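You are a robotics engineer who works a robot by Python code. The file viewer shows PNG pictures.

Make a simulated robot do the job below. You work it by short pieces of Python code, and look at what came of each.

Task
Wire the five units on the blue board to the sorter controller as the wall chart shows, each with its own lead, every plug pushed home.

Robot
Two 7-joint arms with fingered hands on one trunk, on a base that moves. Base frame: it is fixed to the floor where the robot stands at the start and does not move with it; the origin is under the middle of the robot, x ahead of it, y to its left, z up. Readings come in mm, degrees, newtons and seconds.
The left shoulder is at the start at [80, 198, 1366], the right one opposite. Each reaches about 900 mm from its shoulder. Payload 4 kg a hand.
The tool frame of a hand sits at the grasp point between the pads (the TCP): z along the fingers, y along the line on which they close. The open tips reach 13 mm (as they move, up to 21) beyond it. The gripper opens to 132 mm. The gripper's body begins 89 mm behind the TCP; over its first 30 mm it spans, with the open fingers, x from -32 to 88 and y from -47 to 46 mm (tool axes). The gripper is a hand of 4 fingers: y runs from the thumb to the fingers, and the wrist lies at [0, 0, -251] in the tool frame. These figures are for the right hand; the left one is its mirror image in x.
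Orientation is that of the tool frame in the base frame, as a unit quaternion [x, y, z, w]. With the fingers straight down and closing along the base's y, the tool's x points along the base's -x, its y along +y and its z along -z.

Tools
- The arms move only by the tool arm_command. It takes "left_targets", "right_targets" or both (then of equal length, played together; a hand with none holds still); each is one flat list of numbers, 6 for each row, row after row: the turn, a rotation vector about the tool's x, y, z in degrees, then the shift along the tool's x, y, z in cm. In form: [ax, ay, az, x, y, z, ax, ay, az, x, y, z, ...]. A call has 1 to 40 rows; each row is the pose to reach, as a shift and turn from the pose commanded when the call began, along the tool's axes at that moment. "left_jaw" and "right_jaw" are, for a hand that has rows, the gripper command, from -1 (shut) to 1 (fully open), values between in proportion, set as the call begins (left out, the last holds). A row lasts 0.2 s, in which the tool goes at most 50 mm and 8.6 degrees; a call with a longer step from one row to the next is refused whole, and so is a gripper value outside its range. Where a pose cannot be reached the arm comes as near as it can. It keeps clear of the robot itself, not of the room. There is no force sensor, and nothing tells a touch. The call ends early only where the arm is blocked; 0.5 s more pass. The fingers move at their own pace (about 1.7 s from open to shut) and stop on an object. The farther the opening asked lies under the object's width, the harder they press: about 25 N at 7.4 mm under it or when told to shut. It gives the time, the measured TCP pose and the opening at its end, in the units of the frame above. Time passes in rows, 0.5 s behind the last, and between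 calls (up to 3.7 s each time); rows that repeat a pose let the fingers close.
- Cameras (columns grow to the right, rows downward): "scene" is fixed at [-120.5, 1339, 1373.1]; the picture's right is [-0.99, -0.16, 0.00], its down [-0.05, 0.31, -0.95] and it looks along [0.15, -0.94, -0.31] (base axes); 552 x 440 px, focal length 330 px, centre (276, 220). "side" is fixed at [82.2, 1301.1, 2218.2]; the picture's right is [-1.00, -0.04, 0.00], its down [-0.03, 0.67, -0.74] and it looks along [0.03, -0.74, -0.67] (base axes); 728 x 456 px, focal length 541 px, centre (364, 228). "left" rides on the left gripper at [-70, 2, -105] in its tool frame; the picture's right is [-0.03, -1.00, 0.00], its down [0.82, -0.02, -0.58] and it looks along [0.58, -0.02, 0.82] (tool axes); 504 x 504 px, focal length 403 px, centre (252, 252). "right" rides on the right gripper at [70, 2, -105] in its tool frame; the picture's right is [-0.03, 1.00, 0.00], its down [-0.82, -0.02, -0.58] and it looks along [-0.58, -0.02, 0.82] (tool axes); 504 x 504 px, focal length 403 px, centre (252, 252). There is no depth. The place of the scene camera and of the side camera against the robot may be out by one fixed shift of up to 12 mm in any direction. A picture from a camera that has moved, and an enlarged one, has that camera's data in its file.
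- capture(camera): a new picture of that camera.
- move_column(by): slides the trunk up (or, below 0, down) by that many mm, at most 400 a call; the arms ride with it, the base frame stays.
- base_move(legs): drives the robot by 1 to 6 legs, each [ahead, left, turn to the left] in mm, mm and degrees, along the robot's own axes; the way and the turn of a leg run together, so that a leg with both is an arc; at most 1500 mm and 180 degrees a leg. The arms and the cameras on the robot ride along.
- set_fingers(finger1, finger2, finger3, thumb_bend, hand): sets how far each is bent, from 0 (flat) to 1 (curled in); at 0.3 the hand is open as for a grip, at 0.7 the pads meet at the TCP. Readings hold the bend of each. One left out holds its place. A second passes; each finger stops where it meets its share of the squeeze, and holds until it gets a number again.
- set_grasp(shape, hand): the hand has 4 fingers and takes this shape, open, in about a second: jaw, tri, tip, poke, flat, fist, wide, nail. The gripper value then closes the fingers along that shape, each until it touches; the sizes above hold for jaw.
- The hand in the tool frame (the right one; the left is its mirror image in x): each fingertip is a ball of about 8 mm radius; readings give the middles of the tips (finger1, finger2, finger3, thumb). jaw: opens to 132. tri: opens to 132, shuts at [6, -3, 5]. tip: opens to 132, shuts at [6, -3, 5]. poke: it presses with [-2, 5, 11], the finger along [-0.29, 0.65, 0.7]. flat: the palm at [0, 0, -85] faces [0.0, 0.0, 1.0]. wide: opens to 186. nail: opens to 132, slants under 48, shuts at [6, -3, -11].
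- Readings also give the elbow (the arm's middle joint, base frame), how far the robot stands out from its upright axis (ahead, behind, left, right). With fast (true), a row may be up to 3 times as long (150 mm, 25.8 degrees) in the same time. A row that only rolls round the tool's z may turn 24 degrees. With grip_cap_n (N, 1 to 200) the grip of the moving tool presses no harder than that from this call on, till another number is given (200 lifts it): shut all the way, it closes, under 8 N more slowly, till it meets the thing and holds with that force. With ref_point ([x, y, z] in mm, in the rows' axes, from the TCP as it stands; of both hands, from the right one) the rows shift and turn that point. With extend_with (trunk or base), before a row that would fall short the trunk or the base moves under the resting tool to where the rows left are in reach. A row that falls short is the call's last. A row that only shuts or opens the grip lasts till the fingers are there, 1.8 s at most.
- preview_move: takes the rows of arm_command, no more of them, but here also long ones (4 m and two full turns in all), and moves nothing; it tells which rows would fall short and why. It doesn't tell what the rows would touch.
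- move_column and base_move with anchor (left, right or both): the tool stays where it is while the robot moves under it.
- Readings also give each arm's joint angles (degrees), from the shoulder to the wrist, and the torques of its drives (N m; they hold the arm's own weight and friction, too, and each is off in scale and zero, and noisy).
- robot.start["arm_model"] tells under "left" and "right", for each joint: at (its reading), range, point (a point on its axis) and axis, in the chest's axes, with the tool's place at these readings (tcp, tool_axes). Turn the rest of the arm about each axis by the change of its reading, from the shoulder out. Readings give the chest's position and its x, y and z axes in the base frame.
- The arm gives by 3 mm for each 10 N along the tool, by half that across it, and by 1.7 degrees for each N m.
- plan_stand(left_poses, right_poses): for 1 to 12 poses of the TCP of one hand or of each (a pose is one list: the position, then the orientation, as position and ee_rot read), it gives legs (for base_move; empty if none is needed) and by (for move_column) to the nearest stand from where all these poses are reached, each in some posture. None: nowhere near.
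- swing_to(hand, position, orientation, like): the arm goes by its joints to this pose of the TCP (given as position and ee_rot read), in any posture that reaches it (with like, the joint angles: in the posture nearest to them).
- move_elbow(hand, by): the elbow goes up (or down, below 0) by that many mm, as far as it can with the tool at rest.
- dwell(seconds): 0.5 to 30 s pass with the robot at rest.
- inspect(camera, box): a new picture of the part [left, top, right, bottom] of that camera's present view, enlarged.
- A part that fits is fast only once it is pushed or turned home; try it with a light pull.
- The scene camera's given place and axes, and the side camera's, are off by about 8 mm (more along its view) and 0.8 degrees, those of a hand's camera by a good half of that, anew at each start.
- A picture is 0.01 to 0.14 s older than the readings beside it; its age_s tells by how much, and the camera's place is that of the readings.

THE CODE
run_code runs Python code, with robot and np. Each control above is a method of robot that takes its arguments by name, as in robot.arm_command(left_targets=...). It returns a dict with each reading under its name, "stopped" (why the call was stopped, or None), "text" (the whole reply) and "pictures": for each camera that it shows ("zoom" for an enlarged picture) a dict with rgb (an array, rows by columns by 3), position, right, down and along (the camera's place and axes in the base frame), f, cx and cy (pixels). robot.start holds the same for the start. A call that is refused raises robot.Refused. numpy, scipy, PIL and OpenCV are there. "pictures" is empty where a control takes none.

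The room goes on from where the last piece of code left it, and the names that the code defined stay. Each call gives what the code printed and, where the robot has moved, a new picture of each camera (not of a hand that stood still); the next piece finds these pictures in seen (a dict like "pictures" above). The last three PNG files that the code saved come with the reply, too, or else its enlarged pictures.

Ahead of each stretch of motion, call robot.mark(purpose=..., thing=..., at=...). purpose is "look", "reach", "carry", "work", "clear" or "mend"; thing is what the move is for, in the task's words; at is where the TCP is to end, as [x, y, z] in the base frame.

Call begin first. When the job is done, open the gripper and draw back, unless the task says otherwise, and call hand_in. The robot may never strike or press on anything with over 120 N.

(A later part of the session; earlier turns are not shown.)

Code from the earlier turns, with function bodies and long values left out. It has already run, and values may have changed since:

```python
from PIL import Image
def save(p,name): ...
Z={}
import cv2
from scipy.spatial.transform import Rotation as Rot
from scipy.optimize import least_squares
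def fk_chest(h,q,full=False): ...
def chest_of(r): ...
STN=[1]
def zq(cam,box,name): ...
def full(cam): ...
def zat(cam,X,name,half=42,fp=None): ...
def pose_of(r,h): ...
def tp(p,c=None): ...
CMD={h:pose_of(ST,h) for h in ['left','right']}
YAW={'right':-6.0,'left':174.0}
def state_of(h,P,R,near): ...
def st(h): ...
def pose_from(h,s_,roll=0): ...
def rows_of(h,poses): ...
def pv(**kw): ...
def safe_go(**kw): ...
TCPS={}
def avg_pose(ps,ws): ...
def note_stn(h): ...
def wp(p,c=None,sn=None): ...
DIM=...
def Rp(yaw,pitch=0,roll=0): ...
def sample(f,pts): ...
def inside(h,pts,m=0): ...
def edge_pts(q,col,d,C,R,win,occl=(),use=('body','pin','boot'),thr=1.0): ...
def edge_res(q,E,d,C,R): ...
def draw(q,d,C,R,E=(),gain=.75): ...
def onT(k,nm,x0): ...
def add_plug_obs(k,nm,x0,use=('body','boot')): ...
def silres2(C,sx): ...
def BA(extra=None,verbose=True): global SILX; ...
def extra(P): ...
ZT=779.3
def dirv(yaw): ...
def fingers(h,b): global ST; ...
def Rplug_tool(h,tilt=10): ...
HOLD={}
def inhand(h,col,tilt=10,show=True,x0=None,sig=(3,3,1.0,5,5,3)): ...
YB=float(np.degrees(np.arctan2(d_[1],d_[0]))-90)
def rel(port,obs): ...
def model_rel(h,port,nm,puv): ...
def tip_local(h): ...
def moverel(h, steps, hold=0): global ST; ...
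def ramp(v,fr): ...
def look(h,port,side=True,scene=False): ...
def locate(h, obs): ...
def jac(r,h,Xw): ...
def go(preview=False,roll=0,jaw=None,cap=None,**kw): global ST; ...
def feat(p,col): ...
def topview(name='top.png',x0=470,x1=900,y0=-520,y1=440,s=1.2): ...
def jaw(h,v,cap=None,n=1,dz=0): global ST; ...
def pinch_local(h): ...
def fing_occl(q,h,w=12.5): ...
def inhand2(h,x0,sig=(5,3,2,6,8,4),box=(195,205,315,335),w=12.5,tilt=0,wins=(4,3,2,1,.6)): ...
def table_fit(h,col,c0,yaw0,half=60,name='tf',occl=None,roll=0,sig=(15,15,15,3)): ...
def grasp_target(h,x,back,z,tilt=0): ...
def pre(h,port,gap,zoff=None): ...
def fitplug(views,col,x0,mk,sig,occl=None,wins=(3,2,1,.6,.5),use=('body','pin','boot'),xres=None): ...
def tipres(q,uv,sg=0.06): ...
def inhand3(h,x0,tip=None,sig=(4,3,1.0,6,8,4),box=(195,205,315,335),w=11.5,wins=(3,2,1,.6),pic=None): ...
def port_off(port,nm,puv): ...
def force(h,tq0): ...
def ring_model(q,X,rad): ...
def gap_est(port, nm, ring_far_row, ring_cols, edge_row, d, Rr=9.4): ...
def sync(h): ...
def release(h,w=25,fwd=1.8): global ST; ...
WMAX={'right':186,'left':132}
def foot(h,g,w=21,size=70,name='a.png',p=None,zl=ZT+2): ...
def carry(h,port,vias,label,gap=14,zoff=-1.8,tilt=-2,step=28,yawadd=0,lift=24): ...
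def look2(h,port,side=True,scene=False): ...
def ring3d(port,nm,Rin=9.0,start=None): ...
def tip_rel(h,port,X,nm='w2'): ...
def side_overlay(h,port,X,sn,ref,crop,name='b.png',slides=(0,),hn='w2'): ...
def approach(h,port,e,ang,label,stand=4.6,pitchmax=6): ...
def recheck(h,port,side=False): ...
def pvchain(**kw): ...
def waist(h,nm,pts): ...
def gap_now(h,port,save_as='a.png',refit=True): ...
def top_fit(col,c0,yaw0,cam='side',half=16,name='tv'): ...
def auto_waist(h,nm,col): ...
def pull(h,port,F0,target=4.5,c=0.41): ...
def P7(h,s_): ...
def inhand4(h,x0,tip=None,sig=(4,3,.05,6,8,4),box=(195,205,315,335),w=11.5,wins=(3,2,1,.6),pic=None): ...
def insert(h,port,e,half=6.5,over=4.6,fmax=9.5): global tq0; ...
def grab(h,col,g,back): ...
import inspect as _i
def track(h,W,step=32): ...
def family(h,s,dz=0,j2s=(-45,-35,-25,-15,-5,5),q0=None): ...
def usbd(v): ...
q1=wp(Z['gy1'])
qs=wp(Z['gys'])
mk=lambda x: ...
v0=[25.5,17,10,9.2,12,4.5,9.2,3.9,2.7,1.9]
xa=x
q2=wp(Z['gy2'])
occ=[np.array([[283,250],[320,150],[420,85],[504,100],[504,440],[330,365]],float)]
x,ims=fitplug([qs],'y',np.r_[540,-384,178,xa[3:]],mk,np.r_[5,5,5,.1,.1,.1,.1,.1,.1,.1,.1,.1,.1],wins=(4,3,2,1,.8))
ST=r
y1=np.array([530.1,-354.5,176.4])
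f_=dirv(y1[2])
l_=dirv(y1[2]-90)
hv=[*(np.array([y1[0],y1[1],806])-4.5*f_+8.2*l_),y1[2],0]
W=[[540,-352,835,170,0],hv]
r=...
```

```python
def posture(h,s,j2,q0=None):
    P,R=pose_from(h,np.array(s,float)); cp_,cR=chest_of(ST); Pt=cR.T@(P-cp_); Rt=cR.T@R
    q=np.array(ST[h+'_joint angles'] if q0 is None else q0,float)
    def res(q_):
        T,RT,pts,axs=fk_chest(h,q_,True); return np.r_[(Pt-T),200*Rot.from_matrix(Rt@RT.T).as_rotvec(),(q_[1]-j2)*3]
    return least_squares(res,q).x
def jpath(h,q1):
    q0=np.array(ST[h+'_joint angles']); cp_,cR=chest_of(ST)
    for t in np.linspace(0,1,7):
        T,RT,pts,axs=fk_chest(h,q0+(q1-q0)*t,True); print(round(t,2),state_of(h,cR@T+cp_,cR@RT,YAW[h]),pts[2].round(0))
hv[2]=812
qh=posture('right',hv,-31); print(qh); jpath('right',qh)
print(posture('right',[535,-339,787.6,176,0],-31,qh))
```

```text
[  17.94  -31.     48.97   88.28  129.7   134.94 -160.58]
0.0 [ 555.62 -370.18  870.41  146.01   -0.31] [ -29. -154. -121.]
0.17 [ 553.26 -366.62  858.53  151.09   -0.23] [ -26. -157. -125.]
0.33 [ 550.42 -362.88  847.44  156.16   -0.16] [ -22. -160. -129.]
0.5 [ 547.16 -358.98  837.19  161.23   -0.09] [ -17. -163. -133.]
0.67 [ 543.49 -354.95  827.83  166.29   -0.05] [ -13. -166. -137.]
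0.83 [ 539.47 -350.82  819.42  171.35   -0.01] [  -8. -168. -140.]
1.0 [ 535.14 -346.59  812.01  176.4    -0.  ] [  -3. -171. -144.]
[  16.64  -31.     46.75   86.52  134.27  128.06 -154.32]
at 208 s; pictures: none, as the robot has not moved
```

```python
from scipy.spatial.transform import Rotation as Rot
P,R=pose_from('right',np.array(hv,float))
robot.mark(purpose='reach',thing='grey lead, first plug',at=[round(v) for v in P])
try:
    r=robot.swing_to(hand='right',position=[float(v) for v in P],orientation=[float(v) for v in Rot.from_matrix(R).as_quat()],like=[float(v) for v in qh])
    ST=r; STN[0]+=1; CMD['right']=(P,R); YAW['right']=hv[3]; print(r['text'])
    note_stn('right'); x=table_fit('right','y',y1[:2],y1[2],half=75); full('right')
    x2=table_fit('right','y',[541.2,-382.9],175.7,half=75,name='tf2',occl=None)
    foot('right',hv,w=22)
except robot.Refused as ex: print('refused',ex)
```

```text
clock: 208.8
left_position: [645.0, 349.6, 928.9]
left_ee_rot: [0.998, 0.059, 0.001, 0.003]
left_gripper_width: 26.0
left_shape: jaw
left_bend: [0.62, 0.62, 0.62, 0.62]
left_fingertips: [[-17.8, 20.9, 5.8], [17.9, 21.3, 5.3], [17.5, -20.7, 5.3], [-18.8, -20.2, 5.4]]
left_joint angles: [35.1, -23.0, 73.3, 66.7, 110.3, 159.6, -2.3]
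left_joint torques: [1.6, 8.51, 11.73, 6.26, 0.02, -0.03, 0.12]
left_elbow: [392.6, 210.4, 1073.9]
right_position: [567.7, -372.6, 856.2]
right_ee_rot: [0.976, -0.216, 0.001, 0.004]
right_gripper_width: 28.3
right_shape: wide
right_bend: [0.62, 0.62, 0.62, 0.61]
right_fingertips: [[18.4, 22.2, 4.6], [-17.5, 21.2, 5.0], [-18.1, -21.6, 4.8], [17.3, -23.0, 5.0]]
right_joint angles: [20.5, -43.8, 84.4, 61.0, 134.8, 126.5, -136.5]
right_joint torques: [-0.51, 4.07, 12.82, 4.8, -0.13, 0.04, 0.03]
right_elbow: [295.1, -233.2, 1084.8]
trunk travel left (down, up): [-717.0, 123.0]
robot x, y, heading: [213.5, -21.2, -6.1]
stands out: [479.0, 275.0, 477.0, 380.0]
chest position: [216.1, -20.4, 1308.3]
chest axes: [[0.9947, -0.1032, -0.0013], [0.1032, 0.9947, -0.0003], [0.0013, 0.0001, 1.0]]
stopped (right hand): the arm was blocked; the commanded pose is now the measured one
n 104 med err 0.08 x [ 530.07 -354.67  177.84    1.73] sd [0.08 0.03 0.16 1.06] xres []
n 94 med err 0.08 x [ 541.09 -382.92  176.42    2.73] sd [0.09 0.04 0.18 0.92] xres []
at 209 s; pictures: scene, right, side, tf.png, tf2.png, a.png
```

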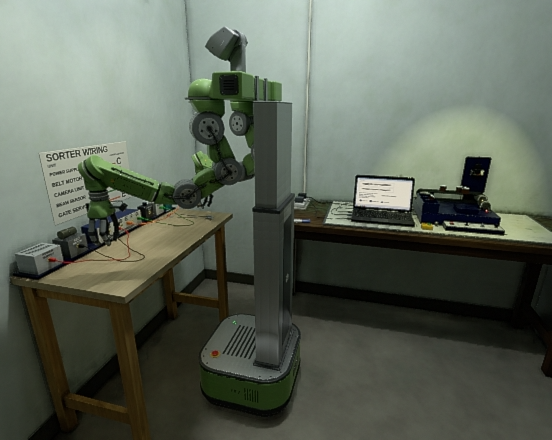

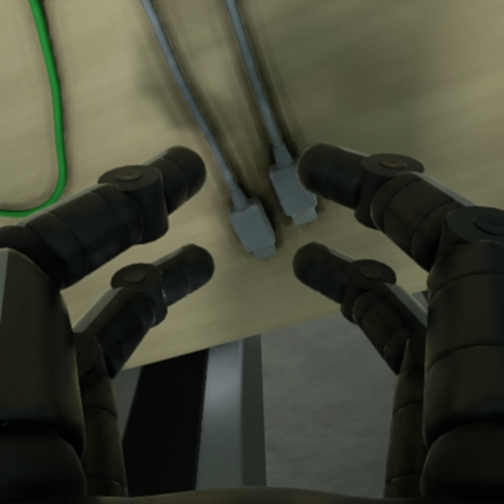

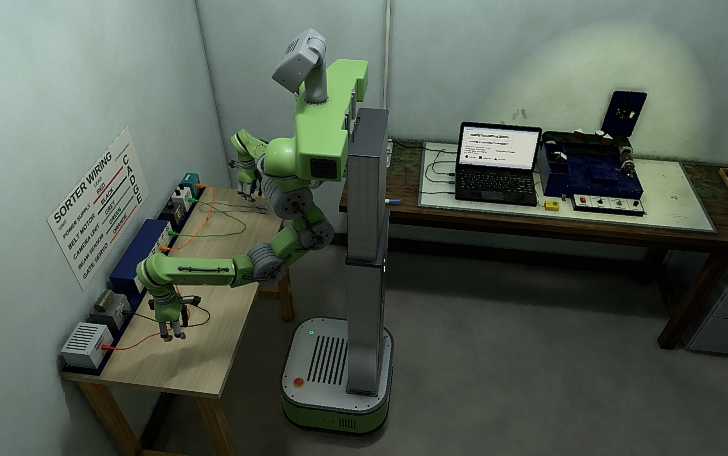

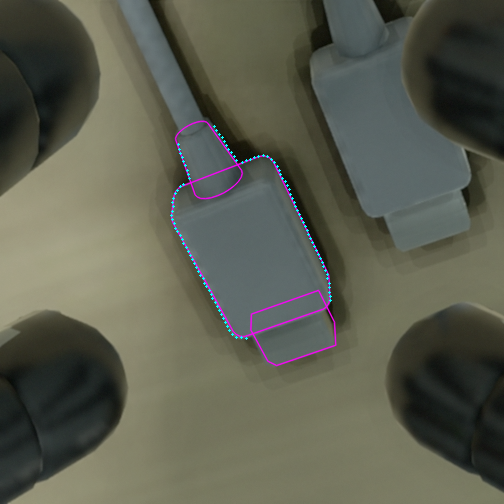

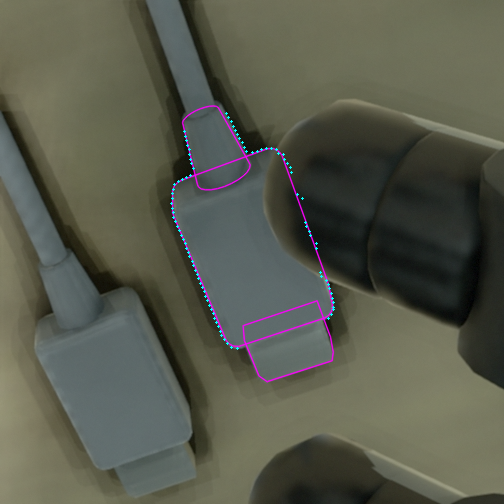

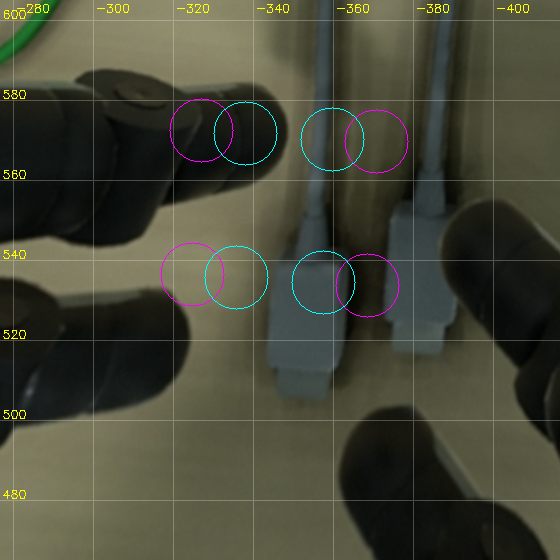

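```python
CMD['right']=pose_of(ST,'right'); YAW['right']=155
robot.mark(purpose='mend',thing='room for the right arm to reach the grey lead',at=[round(v) for v in CMD['right'][0]])
r=robot.base_move(legs=[[0,0,-13]],anchor='right'); ST=r; STN[0]+=1; print(r['text'])
YAW['left']-=13
for h in ('left','right'): CMD[h]=pose_of(r,h); sync(h); print(st(h))
W=[[540,-352,830,170,0],hv]
track('right',W); pv(right=dict(wps=W,step=20))
```

```text
clock: 211.3
left_position: [718.3, 240.1, 928.0]
left_ee_rot: [0.998, -0.056, 0.002, 0.003]
left_gripper_width: 26.0
left_shape: jaw
left_bend: [0.62, 0.62, 0.62, 0.62]
left_fingertips: [[-17.8, 20.9, 5.8], [17.9, 21.3, 5.3], [17.5, -20.7, 5.3], [-18.8, -20.2, 5.4]]
left_joint angles: [35.1, -23.1, 73.4, 66.7, 110.2, 159.7, -2.4]
left_joint torques: [1.62, 8.28, 11.52, 6.13, -0.02, 0.02, 0.07]
left_elbow: [438.6, 163.5, 1074.1]
right_position: [566.7, -374.4, 856.0]
right_ee_rot: [0.976, -0.217, 0.002, 0.005]
right_gripper_width: 28.3
right_shape: wide
right_bend: [0.62, 0.62, 0.62, 0.61]
right_fingertips: [[18.4, 22.2, 4.6], [-17.5, 21.2, 5.0], [-18.1, -21.6, 4.8], [17.3, -23.0, 5.0]]
right_joint angles: [3.0, -32.2, 80.6, 53.5, 134.4, 126.9, -132.4]
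right_joint torques: [0.72, 7.46, 13.21, 5.41, -0.15, 0.08, 0.01]
right_elbow: [281.2, -255.7, 1080.1]
trunk travel left (down, up): [-717.0, 123.0]
robot x, y, heading: [217.4, -20.0, -19.5]
stands out: [543.0, 275.0, 477.0, 281.0]
chest position: [216.3, -20.8, 1308.2]
chest axes: [[0.9441, -0.3297, -0.0014], [0.3297, 0.9441, -0.0003], [0.0015, -0.0002, 1.0]]
[736.21 238.05 922.38 353.58   0.25]
[ 550.41 -366.83  850.19  154.93   -0.35]
0 [   2.  -33.   80.   54.  136.  125. -137.] 0.0 0.0
2 [   0.  -36.   78.   55.  140.  119. -146.] 0.0 0.0
3 rows | OK
at 211 s; pictures: scene, left, side
```

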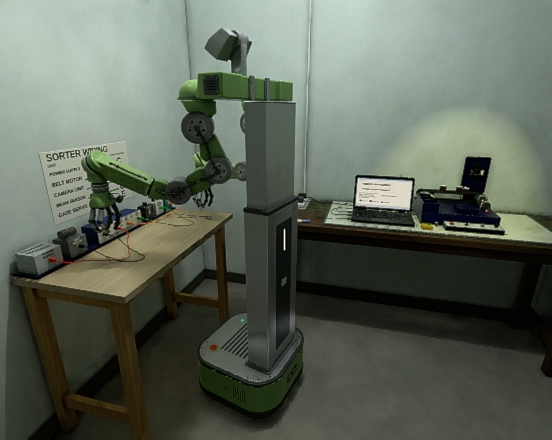

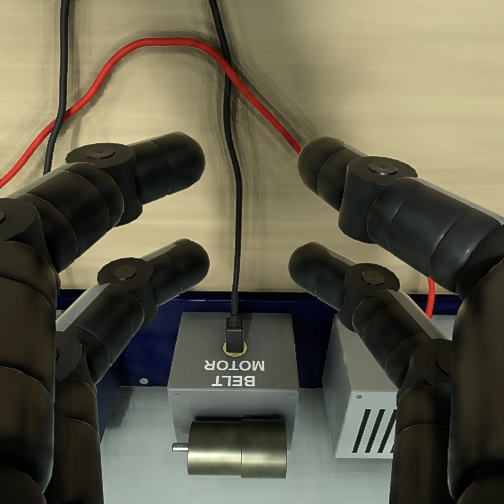

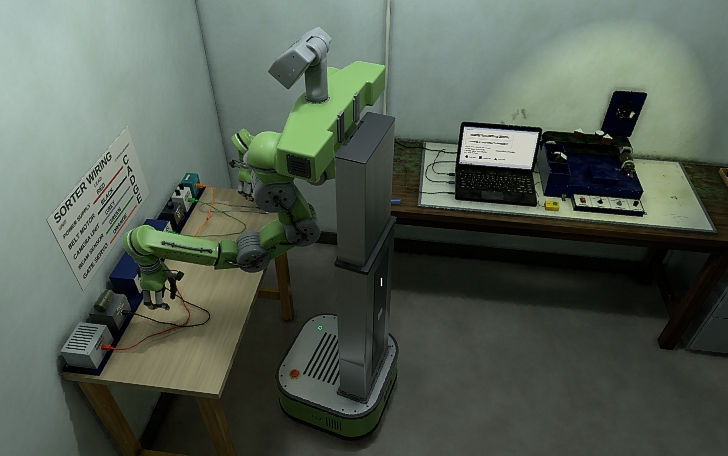

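```python
y1=np.array([530.1,-354.6,177.0]); f_=dirv(y1[2]); l_=dirv(y1[2]-90)
hv=[*(np.array([y1[0],y1[1],806])-4.5*f_+8.2*l_),y1[2],0]
W=[[539,-351,828,171,0],hv]
robot.mark(purpose='reach',thing='grey lead, first plug',at=[round(v) for v in pose_from('right',np.array(hv))[0]])
r=safe_go(right=dict(wps=W,step=14,astep=6))
note_stn('right'); full('right')
x=table_fit('right','y',y1[:2],y1[2],half=85)
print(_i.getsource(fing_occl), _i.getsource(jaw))
foot('right',state_of('right',*TCPS['right',STN[0]],YAW['right']),w=22,zl=ZT+9)
```

```text
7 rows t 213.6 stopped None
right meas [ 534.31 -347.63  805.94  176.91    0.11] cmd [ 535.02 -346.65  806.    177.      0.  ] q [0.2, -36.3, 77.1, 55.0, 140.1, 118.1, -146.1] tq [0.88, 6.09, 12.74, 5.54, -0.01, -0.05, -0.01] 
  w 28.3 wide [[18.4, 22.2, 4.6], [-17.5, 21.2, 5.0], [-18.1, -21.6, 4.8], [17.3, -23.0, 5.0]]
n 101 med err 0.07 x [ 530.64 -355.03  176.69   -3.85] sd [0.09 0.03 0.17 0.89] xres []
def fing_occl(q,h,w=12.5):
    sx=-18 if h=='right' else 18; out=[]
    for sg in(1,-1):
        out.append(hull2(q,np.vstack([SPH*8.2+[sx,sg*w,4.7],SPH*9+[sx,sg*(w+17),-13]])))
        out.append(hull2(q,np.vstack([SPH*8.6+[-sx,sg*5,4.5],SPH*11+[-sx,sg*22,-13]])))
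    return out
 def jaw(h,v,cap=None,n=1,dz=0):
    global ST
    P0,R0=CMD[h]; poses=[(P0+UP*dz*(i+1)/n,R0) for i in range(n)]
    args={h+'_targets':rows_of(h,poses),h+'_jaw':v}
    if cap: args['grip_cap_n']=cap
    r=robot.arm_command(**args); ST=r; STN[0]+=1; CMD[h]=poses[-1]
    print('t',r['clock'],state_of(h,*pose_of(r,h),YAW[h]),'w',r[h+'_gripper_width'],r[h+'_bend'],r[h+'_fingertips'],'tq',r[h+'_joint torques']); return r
at 214 s; pictures: scene, right, side, tf.png, a.png
```

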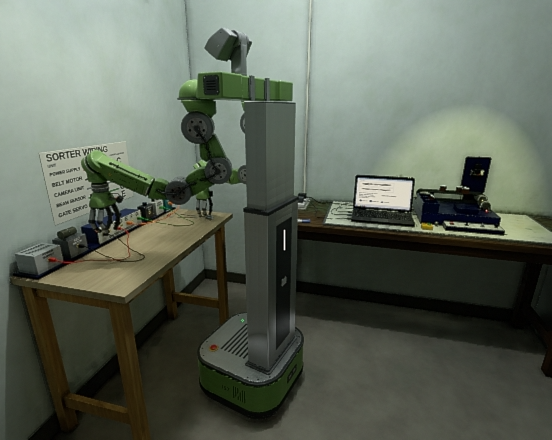

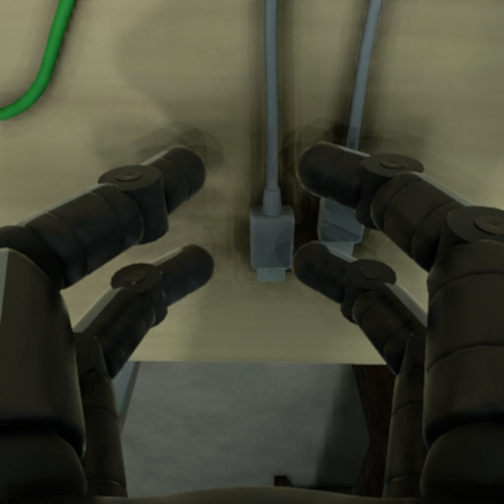

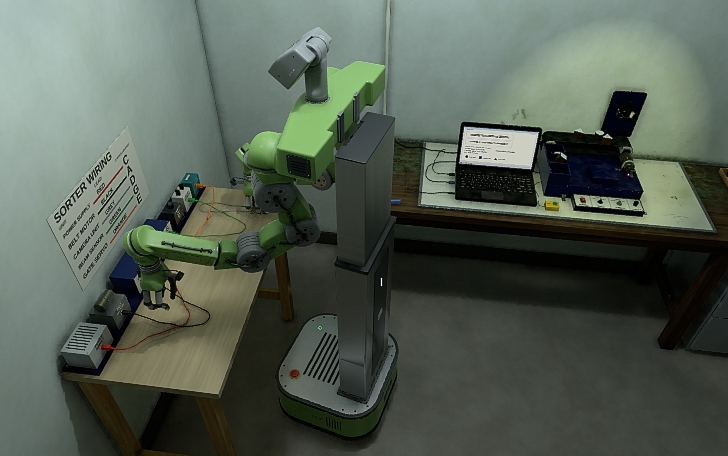

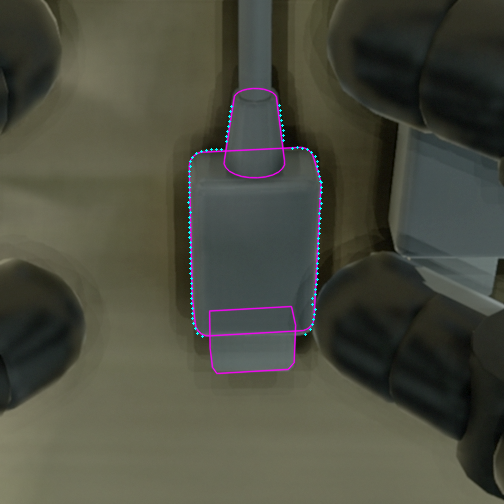

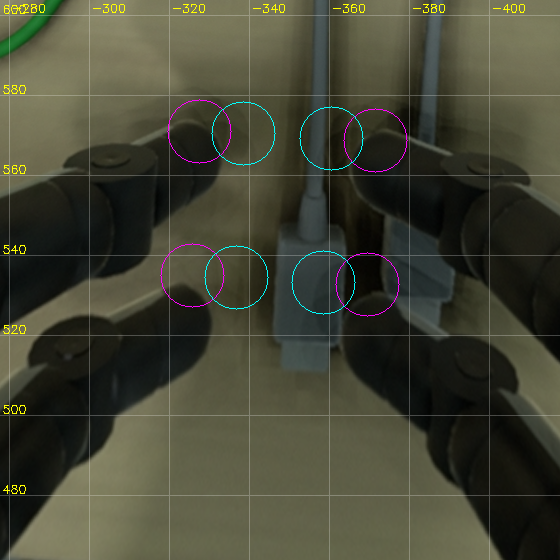

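```python
def rows_go(h,S,jawv=None,roll=0):
    global ST
    poses=[pose_from(h,np.array(s,float),roll) for s in S]; args={h+'_targets':rows_of(h,poses)}
    if jawv is not None: args[h+'_jaw']=jawv
    r=robot.arm_command(**args); ST=r; STN[0]+=1; CMD[h]=poses[-1] if not r['stopped'] else pose_of(r,h); YAW[h]=S[-1][3]
    print('t',r['clock'],r['stopped'],'meas',state_of(h,*pose_of(r,h),YAW[h]),'cmd',st(h),'q',r[h+'_joint angles'],'tq',r[h+'_joint torques'],r[h+'_fingertips']); return r
s0=st('right'); b0=np.array([s0[0]+0.6,s0[1]+0.4,0])
S=[[*(b0+dl*l_+[0,0,z]),177,0] for z,dl in [(800,0),(795,0),(793.3,.8),(793.2,4.5),(793.2,9),(793,11.2),(792,9.5),(789.8,7.6),(787.9,7.2)]]
r=rows_go('right',S)
note_stn('right'); full('right'); save(zq('right',[170,150,400,380],'g3'),'a.png')
```

```text
t 215.7 None meas [ 534.71 -339.43  789.44  176.91    0.11] cmd [ 536.   -339.06  787.9   177.      0.  ] q [-1.1, -35.1, 74.1, 54.8, 141.8, 115.1, -143.2] tq [1.43, 5.96, 12.33, 5.15, 0.02, -0.1, 0.03] [[18.4, 22.2, 4.6], [-17.5, 21.2, 5.0], [-18.1, -21.6, 4.8], [17.3, -23.0, 5.0]]
at 216 s; pictures: scene, right, side, a.png
```

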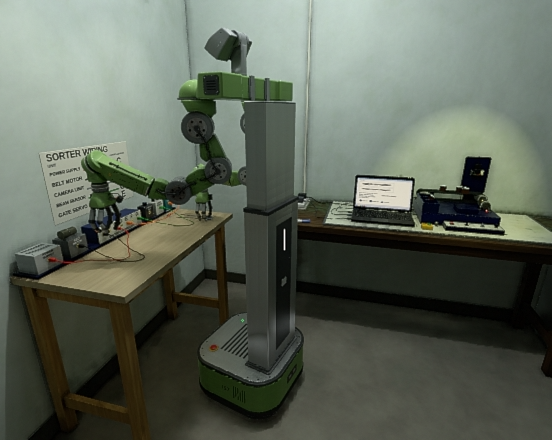

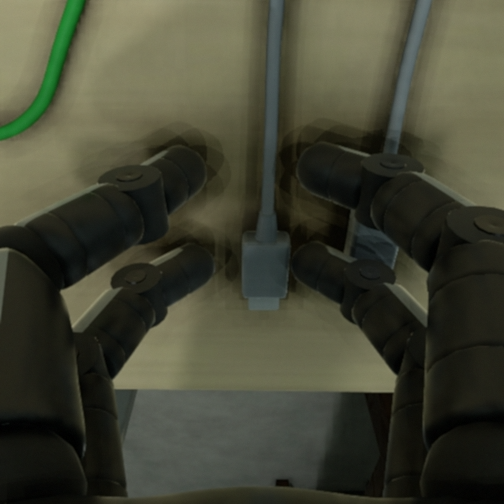

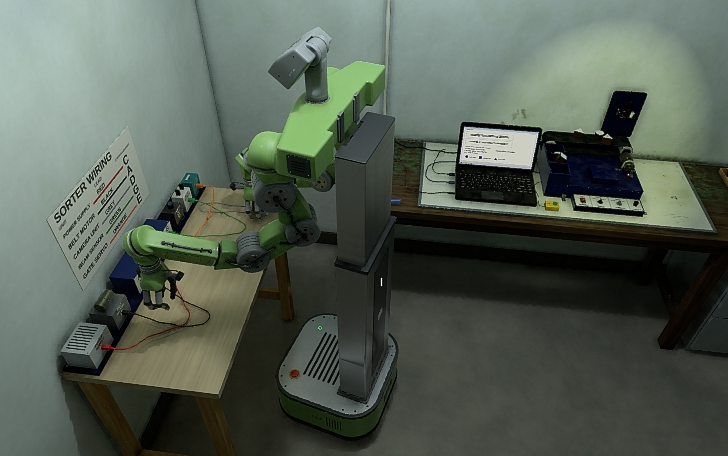

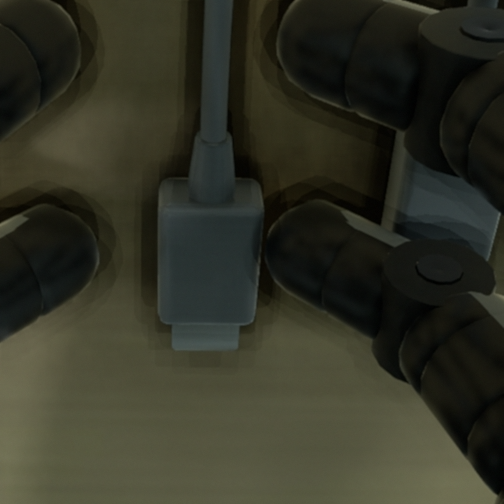

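```python
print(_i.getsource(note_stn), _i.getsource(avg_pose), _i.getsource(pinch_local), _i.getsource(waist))
print(state_of('right',*TCPS['right',STN[0]],177))
x=table_fit('right','y',[531,-345],176,half=65,sig=(15,15,15,.01))
P,R=TCPS['right',STN[0]]; pn=P+R@pinch_local('right'); dd=np.array([x[0],x[1],0])-pn; print('plug ahead',dd@f_,'left(+y)',dd@l_)
```

```text
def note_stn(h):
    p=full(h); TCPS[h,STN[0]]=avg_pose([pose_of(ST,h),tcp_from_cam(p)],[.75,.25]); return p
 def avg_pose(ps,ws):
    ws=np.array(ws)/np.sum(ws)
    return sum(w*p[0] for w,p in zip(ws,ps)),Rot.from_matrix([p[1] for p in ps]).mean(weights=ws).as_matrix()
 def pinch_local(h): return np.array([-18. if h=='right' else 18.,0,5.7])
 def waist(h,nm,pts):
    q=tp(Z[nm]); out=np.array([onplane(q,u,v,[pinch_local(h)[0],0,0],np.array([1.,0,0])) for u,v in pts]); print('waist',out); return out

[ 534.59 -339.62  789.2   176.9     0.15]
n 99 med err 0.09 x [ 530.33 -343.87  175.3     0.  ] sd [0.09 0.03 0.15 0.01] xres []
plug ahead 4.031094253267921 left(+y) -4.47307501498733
at 216 s; pictures: tf.png
```

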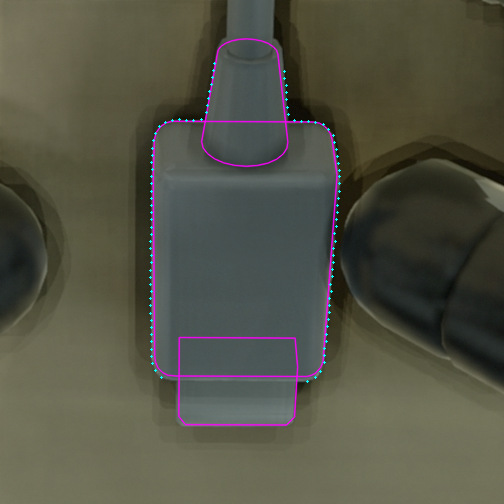

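```python
s0=st('right'); g=[s0[0]+0.6,s0[1]-0.3,786.5,175.5,0]
r=rows_go('right',[g,g,g,g],jawv=-1)
HOLD['right']=dict(col='y',d=DIM['usb']); note_stn('right')
x=inhand4('right',[4.5,0,-3.3,0,1,0],sig=(4,3,.2,6,1.5,3),w=13.8)
print(auto_waist('right',f'IH{STN[0]}','y'))
```

```text
t 217.0 None meas [ 536.25 -340.2   789.    175.87    0.  ] cmd [ 536.6  -339.36  786.5   175.5     0.  ] q [-1.0, -34.6, 73.7, 54.7, 141.8, 115.0, -142.2] tq [0.73, 4.44, 11.0, 4.76, 0.14, 0.07, 0.06] [[18.2, 7.8, 4.9], [-17.8, 16.2, 4.9], [-17.7, -15.6, 4.5], [17.8, -7.2, 5.3]]
n 57 med err 0.05 x [ 3.76 -0.41 -3.32 -1.47  0.25 -0.05  0.08] sd [0.18 0.06 0.2  0.25 1.06 1.13 0.04] xres []
waist px [[155.4, 258.3], [324.3, 246.8]]
waist [[-18.    -8.22   2.05]
 [-18.     7.3    3.32]]
[[-18.    -8.22   2.05]
 [-18.     7.3    3.32]]
at 217 s; pictures: scene, right, side, ih.png
```

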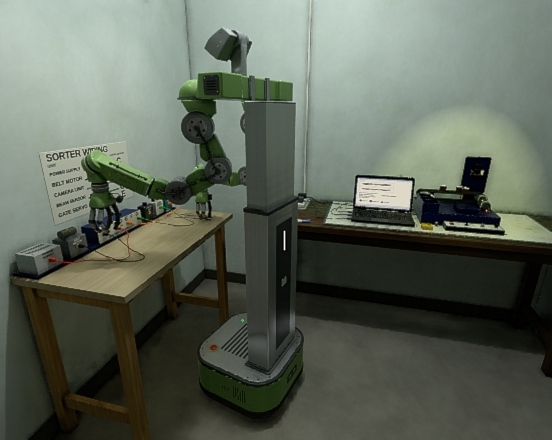

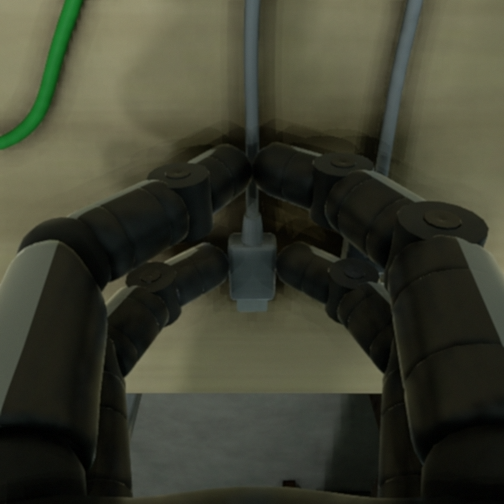

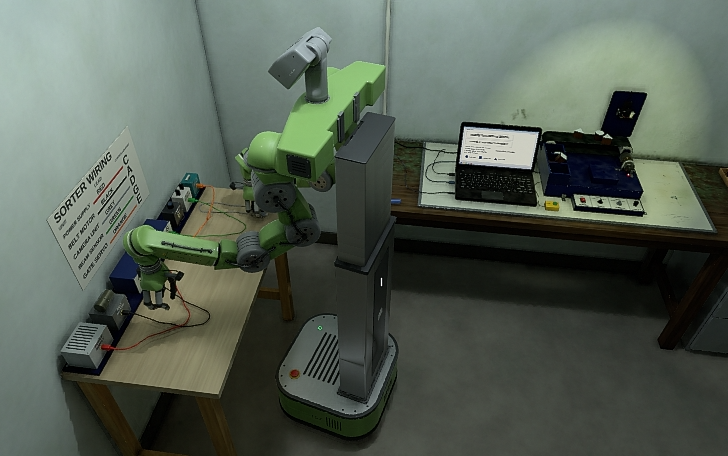

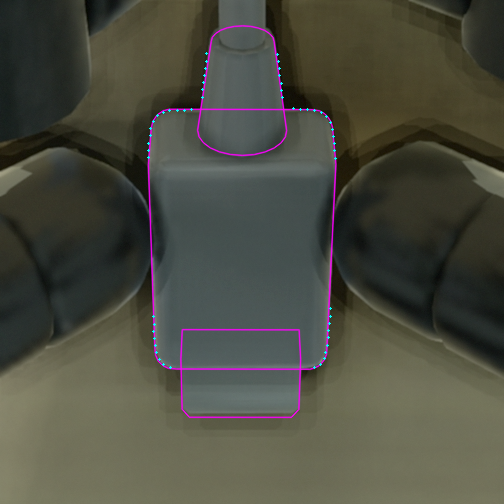

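```python
r=jaw('right',-1,n=2,dz=1.7); note_stn('right')
x=inhand4('right',[4.0,0,-3.3,-1,1,0],sig=(4,3,.2,6,1.5,3),w=13.5)
im=Z[f'IH{STN[0]}']['rgb'].astype(float); Image.fromarray(np.clip((im/255)**.7*400,0,255).astype(np.uint8)).save('c.png')
```

```text
t 217.9 [ 535.73 -340.17  790.07  175.76    0.23] w 0.0 [0.71, 0.68, 0.67, 0.7] [[18.4, 5.3, 4.7], [-18.1, 11.9, 3.9], [-18.8, -13.9, 4.9], [17.9, -2.1, 5.6]] tq [0.65, 5.68, 12.1, 4.67, -0.13, 0.2, -0.01]
n 58 med err 0.07 x [ 3.34 -0.81 -3.32 -1.57 -0.3   5.03  0.1 ] sd [0.18 0.05 0.2  0.2  1.1  0.93 0.04] xres []
at 218 s; pictures: scene, right, side, ih.png, c.png
```

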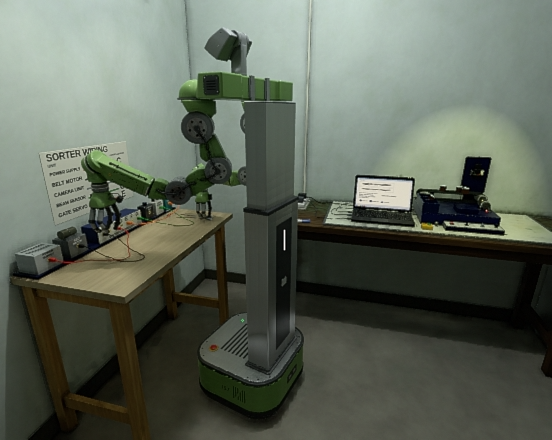

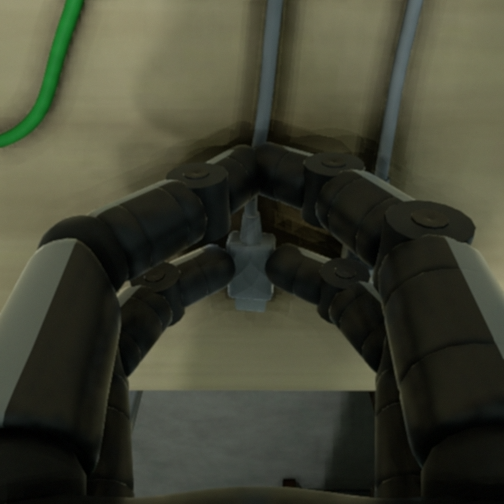

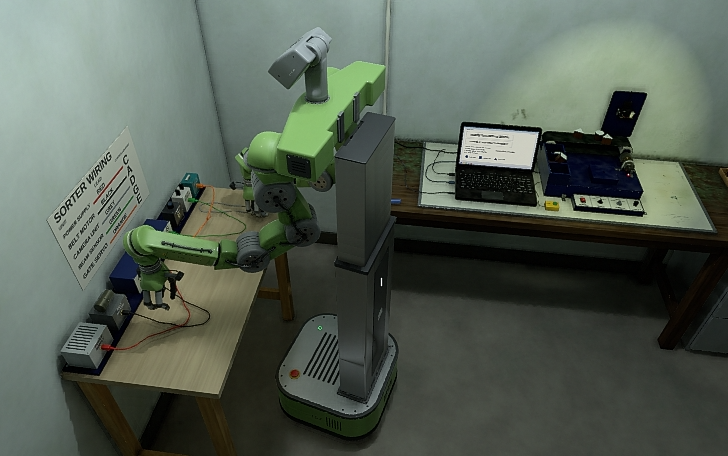

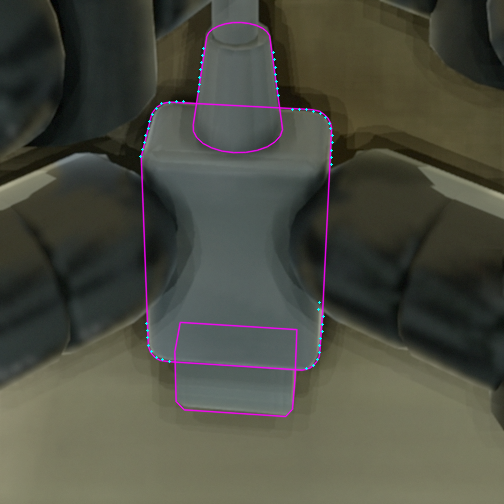

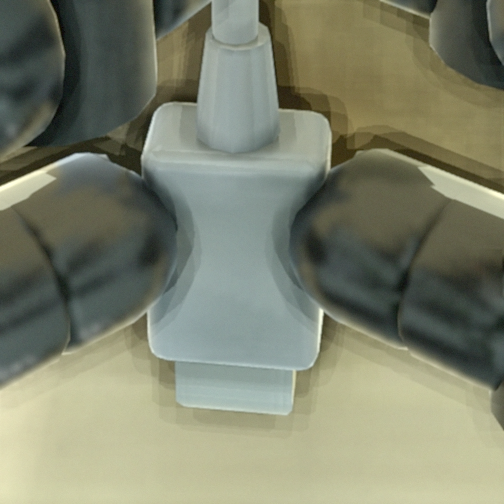

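```python
tg=pre('right','cam',14,-3.6); print(tg)
robot.mark(purpose='carry',thing='grey lead plug to the camera unit',at=[round(v) for v in pose_from('right',np.array([*tg,YB,0]))[0]])
s0=st('right')
r=rows_go('right',[[s0[0],s0[1],z,s0[3],0] for z in (791,795,801,806)])
note_stn('right')
x=inhand4('right',HOLD['right']['x'],sig=(4,3,.2,6,4,6),w=13.5)
```

```text
[ 800.14 -265.66  832.92]
t 219.1 None meas [ 536.64 -339.5   806.14  175.87    0.11] cmd [ 536.6  -339.36  806.    175.5     0.  ] q [-1.0, -36.1, 76.7, 55.4, 139.9, 118.4, -144.1] tq [1.03, 6.71, 12.41, 5.04, -0.14, 0.03, 0.03] [[17.6, 5.3, 5.6], [-18.2, 9.4, 2.9], [-18.3, -12.3, 3.5], [17.9, -2.1, 5.6]]
n 47 med err 0.11 x [ 2.33 -2.6  -3.33 -0.57 -9.29  9.03  0.12] sd [0.2  0.07 0.2  0.28 2.12 1.22 0.09] xres []
at 219 s; pictures: scene, right, side, ih.png
```

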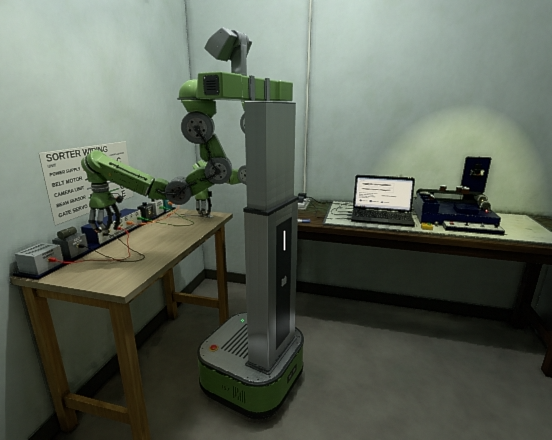

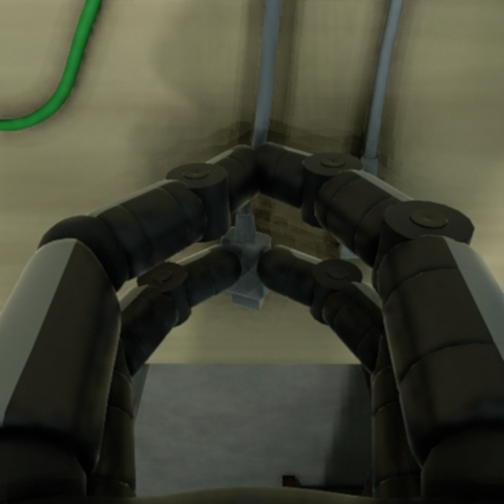

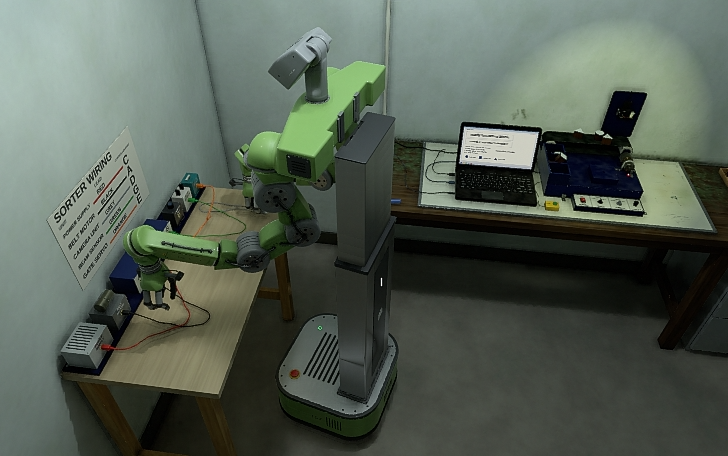

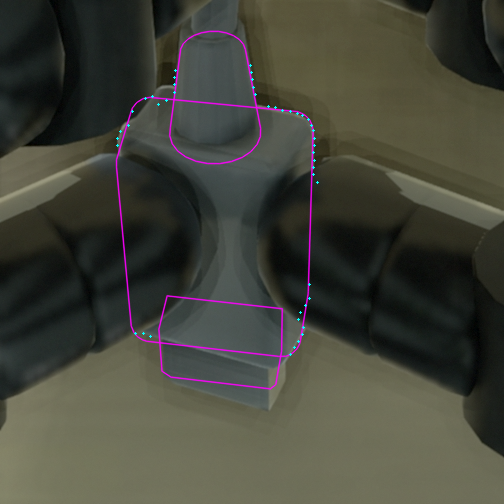

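```python
a=zq('right',[195,205,315,335],'IHx'); q=tp(a); R0=Rplug_tool('right',0); P0=pinch_local('right'); d=DIM['usb']
im=a['rgb'].astype(float); br=np.clip((im/255)**.7*430,0,255).astype(np.uint8); Image.fromarray(cv2.resize(br,None,fx=2,fy=2,interpolation=cv2.INTER_CUBIC)).save('c.png')
best=None
mk=lambda x:(d,P0+R0@x[:3],R0@Rp(x[3],x[4],x[5]))
x,ims=fitplug([q],'y',[3,-2,-3.8,-1,0,28],mk,np.array([4,3,1.5,6,6,10.]),occl=[fing_occl(q,'right',10)],wins=(2,1.5,1,.6),use=('body','boot','pin'))
Image.fromarray(ims[0]).save('ih.png')
full('side'); full('scene'); P,R=TCPS['right',STN[0]]; pn=P+R@P0
save(zat('scene',pn,'s6',12),'a.png')
```

```text
n 67 med err 0.07 x [ 2.89 -2.47 -4.36 -0.12 -2.55 21.36] sd [0.56 0.05 0.82 0.17 0.81 1.  ] xres []
at 219 s; pictures: c.png, ih.png, a.png
```

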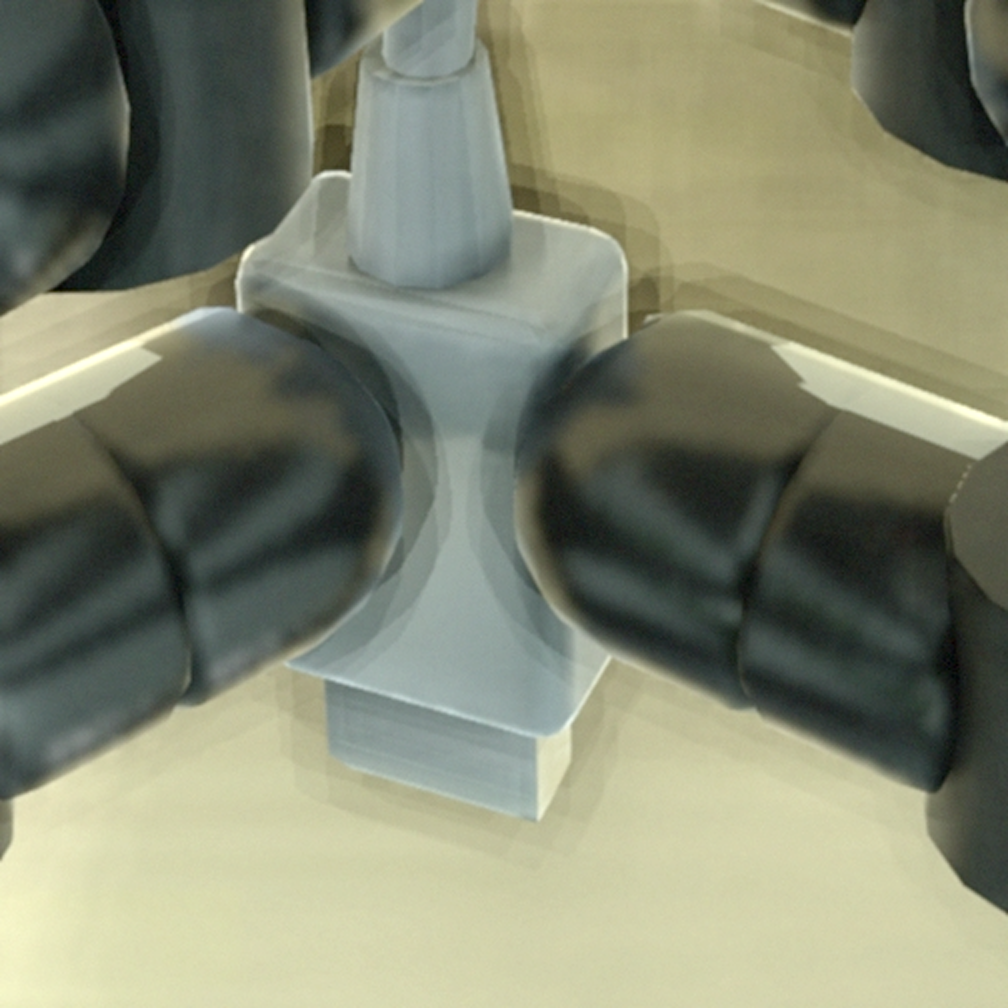

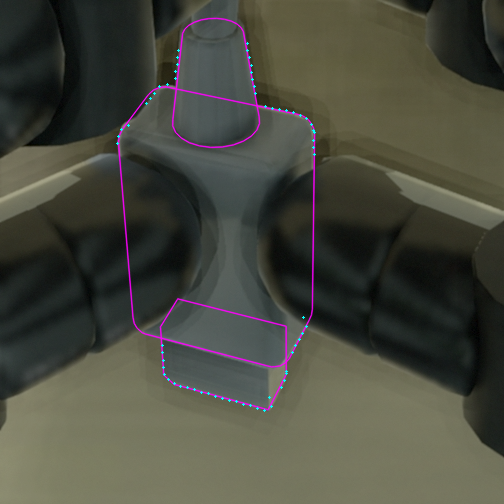

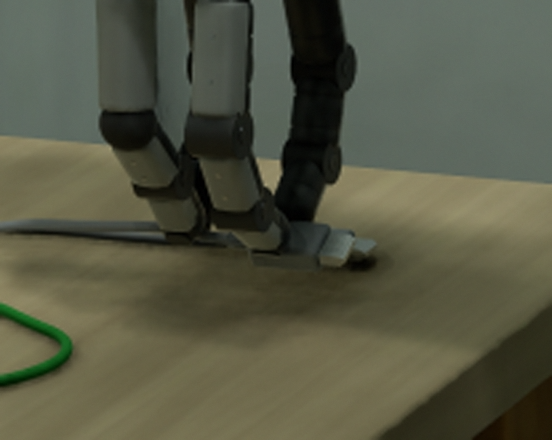

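```python
s0=st('right')
robot.mark(purpose='mend',thing='grey lead plug, rolled in the grip',at=[round(v) for v in pose_from('right',np.array([s0[0],s0[1],789,s0[3],-5.5]))[0]])
r=rows_go('right',[[s0[0],s0[1],z,s0[3],0] for z in (801,796,793.6)])
r=rows_go('right',[[s0[0],s0[1],z,s0[3],t] for z,t in ((793.4,0),(793,-1.5),(792,-4),(791,-5.5))],jawv=-1+2*26/WMAX['right'])
note_stn('right'); x=table_fit('right','y',[532,-338],175.5,half=65,sig=(15,15,15,.01))
P,R=TCPS['right',STN[0]]; pn=P+R@pinch_local('right'); dd=np.array([x[0],x[1],0])-pn; print('plug ahead',dd@f_,'left(+y)',dd@l_, state_of('right',P,R,176))
```

```text
t 220.2 None meas [ 534.93 -340.57  793.57  175.76    0.23] cmd [ 536.6  -339.36  793.6   175.5     0.  ] q [-0.9, -35.1, 74.6, 55.0, 141.1, 116.3, -143.0] tq [0.2, 6.24, 12.6, 5.25, -0.04, -0.14, 0.12] [[17.6, 5.3, 5.6], [-18.2, 9.4, 2.9], [-18.3, -12.3, 3.5], [17.9, -2.1, 5.6]]
t 222.2 None meas [ 535.9  -340.32  792.07  175.53   -5.61] cmd [ 536.6  -339.36  791.    175.5    -5.5 ] q [0.2, -40.2, 73.1, 62.5, 146.3, 109.3, -140.2] tq [0.93, 5.4, 11.77, 5.13, 0.0, -0.15, 0.09] [[17.5, 21.1, 5.9], [-17.0, 20.9, 5.1], [-17.9, -21.8, 5.5], [17.2, -20.8, 4.4]]
n 98 med err 0.17 x [ 531.04 -339.69  176.8     0.  ] sd [0.09 0.04 0.18 0.01] xres []
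plug ahead 5.039791932110669 left(+y) 0.15496326981473016 [ 536.07 -340.11  791.97  175.55   -5.61]
at 222 s; pictures: scene, right, side, tf.png
```

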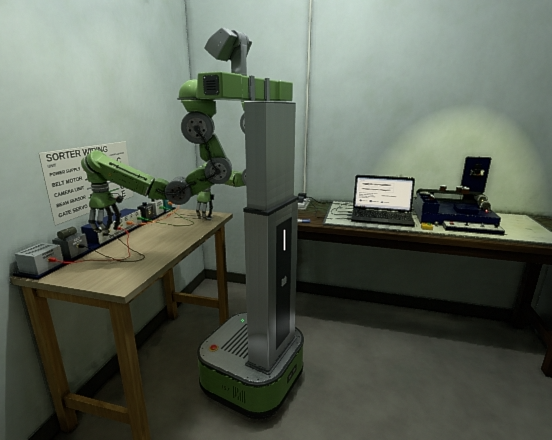

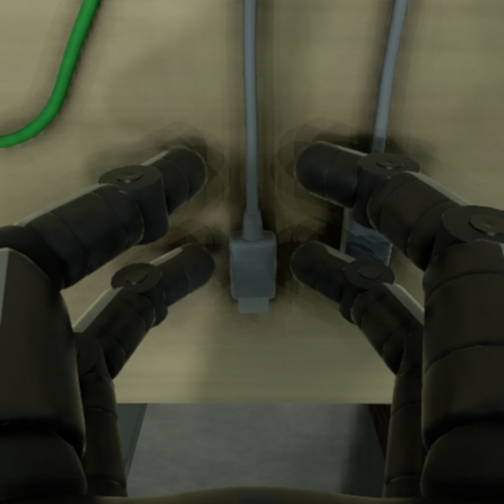

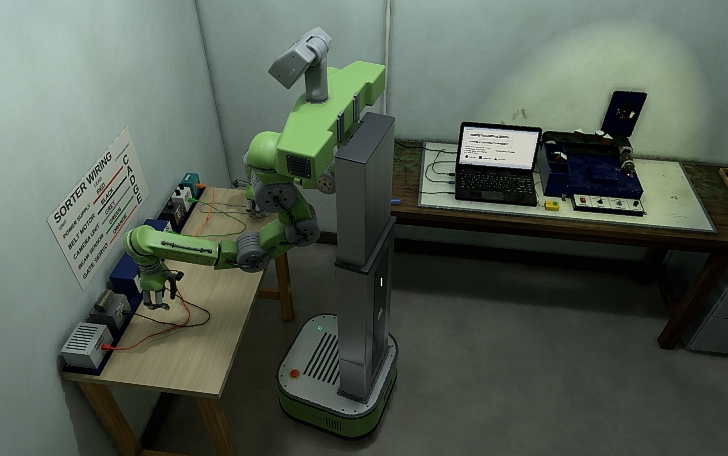

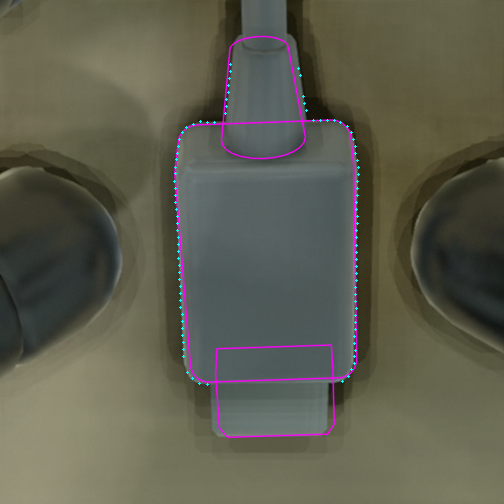

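```python
s0=st('right'); g=[s0[0]-0.3,s0[1],787.8,175.5,-5.5]
r=rows_go('right',[[*g[:2],789,175.5,-5.5],g])
r=jaw('right',-1,cap=9); note_stn('right')
def infit(h,x0,w=14.5,sig=(4,3,.3,6,4,6),wins=(2,1.5,1,.6)):
    a=zq(h,[195,205,315,335],f'IH{STN[0]}'); q=tp(a); R0=Rplug_tool(h,0); P0=pinch_local(h); d0=DIM['usb']
    def mk(x):
        d=dict(d0); k=x[6]; d.update(L=d0['L']+2*k,W=d0['W']+2*k,H=d0['H']+2*k,pw=d0['pw']+2*k,ph=d0['ph']+2*k,b0=d0['b0']+k,b1=d0['b1']+k)
        return d,P0+R0@x[:3],R0@Rp(x[3],x[4],x[5])
    x,ims=fitplug([q],'y',np.r_[x0[:6],0.08],mk,np.r_[sig,.1],occl=[fing_occl(q,h,w)],wins=wins,use=('body','boot','pin'))
    Image.fromarray(ims[0]).save('ih.png'); d,C,Rr=mk(x); HOLD[h].update(x=x[:6],C=C,R=Rr,d=d); return x
x=infit('right',[4.8,0,-3.0,0,5.5,0])
```

```text
t 222.7 None meas [ 536.6  -339.62  789.17  175.53   -5.61] cmd [ 536.3  -339.36  787.8   175.5    -5.5 ] q [0.3, -40.0, 72.5, 62.4, 146.6, 108.7, -139.9] tq [0.05, 4.56, 11.63, 4.97, -0.07, -0.14, 0.12] [[17.5, 21.1, 5.9], [-17.0, 20.9, 5.1], [-17.9, -21.8, 5.5], [17.2, -20.8, 4.4]]
t 224.6 [ 536.4  -340.72  787.97  175.53   -5.61] w 4.4 [0.72, 0.67, 0.67, 0.7] [[17.7, 4.0, 5.0], [-17.6, 13.9, 4.5], [-18.5, -14.4, 4.6], [18.0, -6.7, 4.9]] tq [0.81, 5.11, 12.37, 5.56, 0.02, -0.13, 0.09]
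n 95 med err 0.05 x [ 4.71 -0.13 -2.98 -0.41  3.79 -0.01  0.16] sd [0.24 0.04 0.29 0.16 0.63 0.95 0.04] xres []
at 225 s; pictures: scene, right, side, ih.png
```

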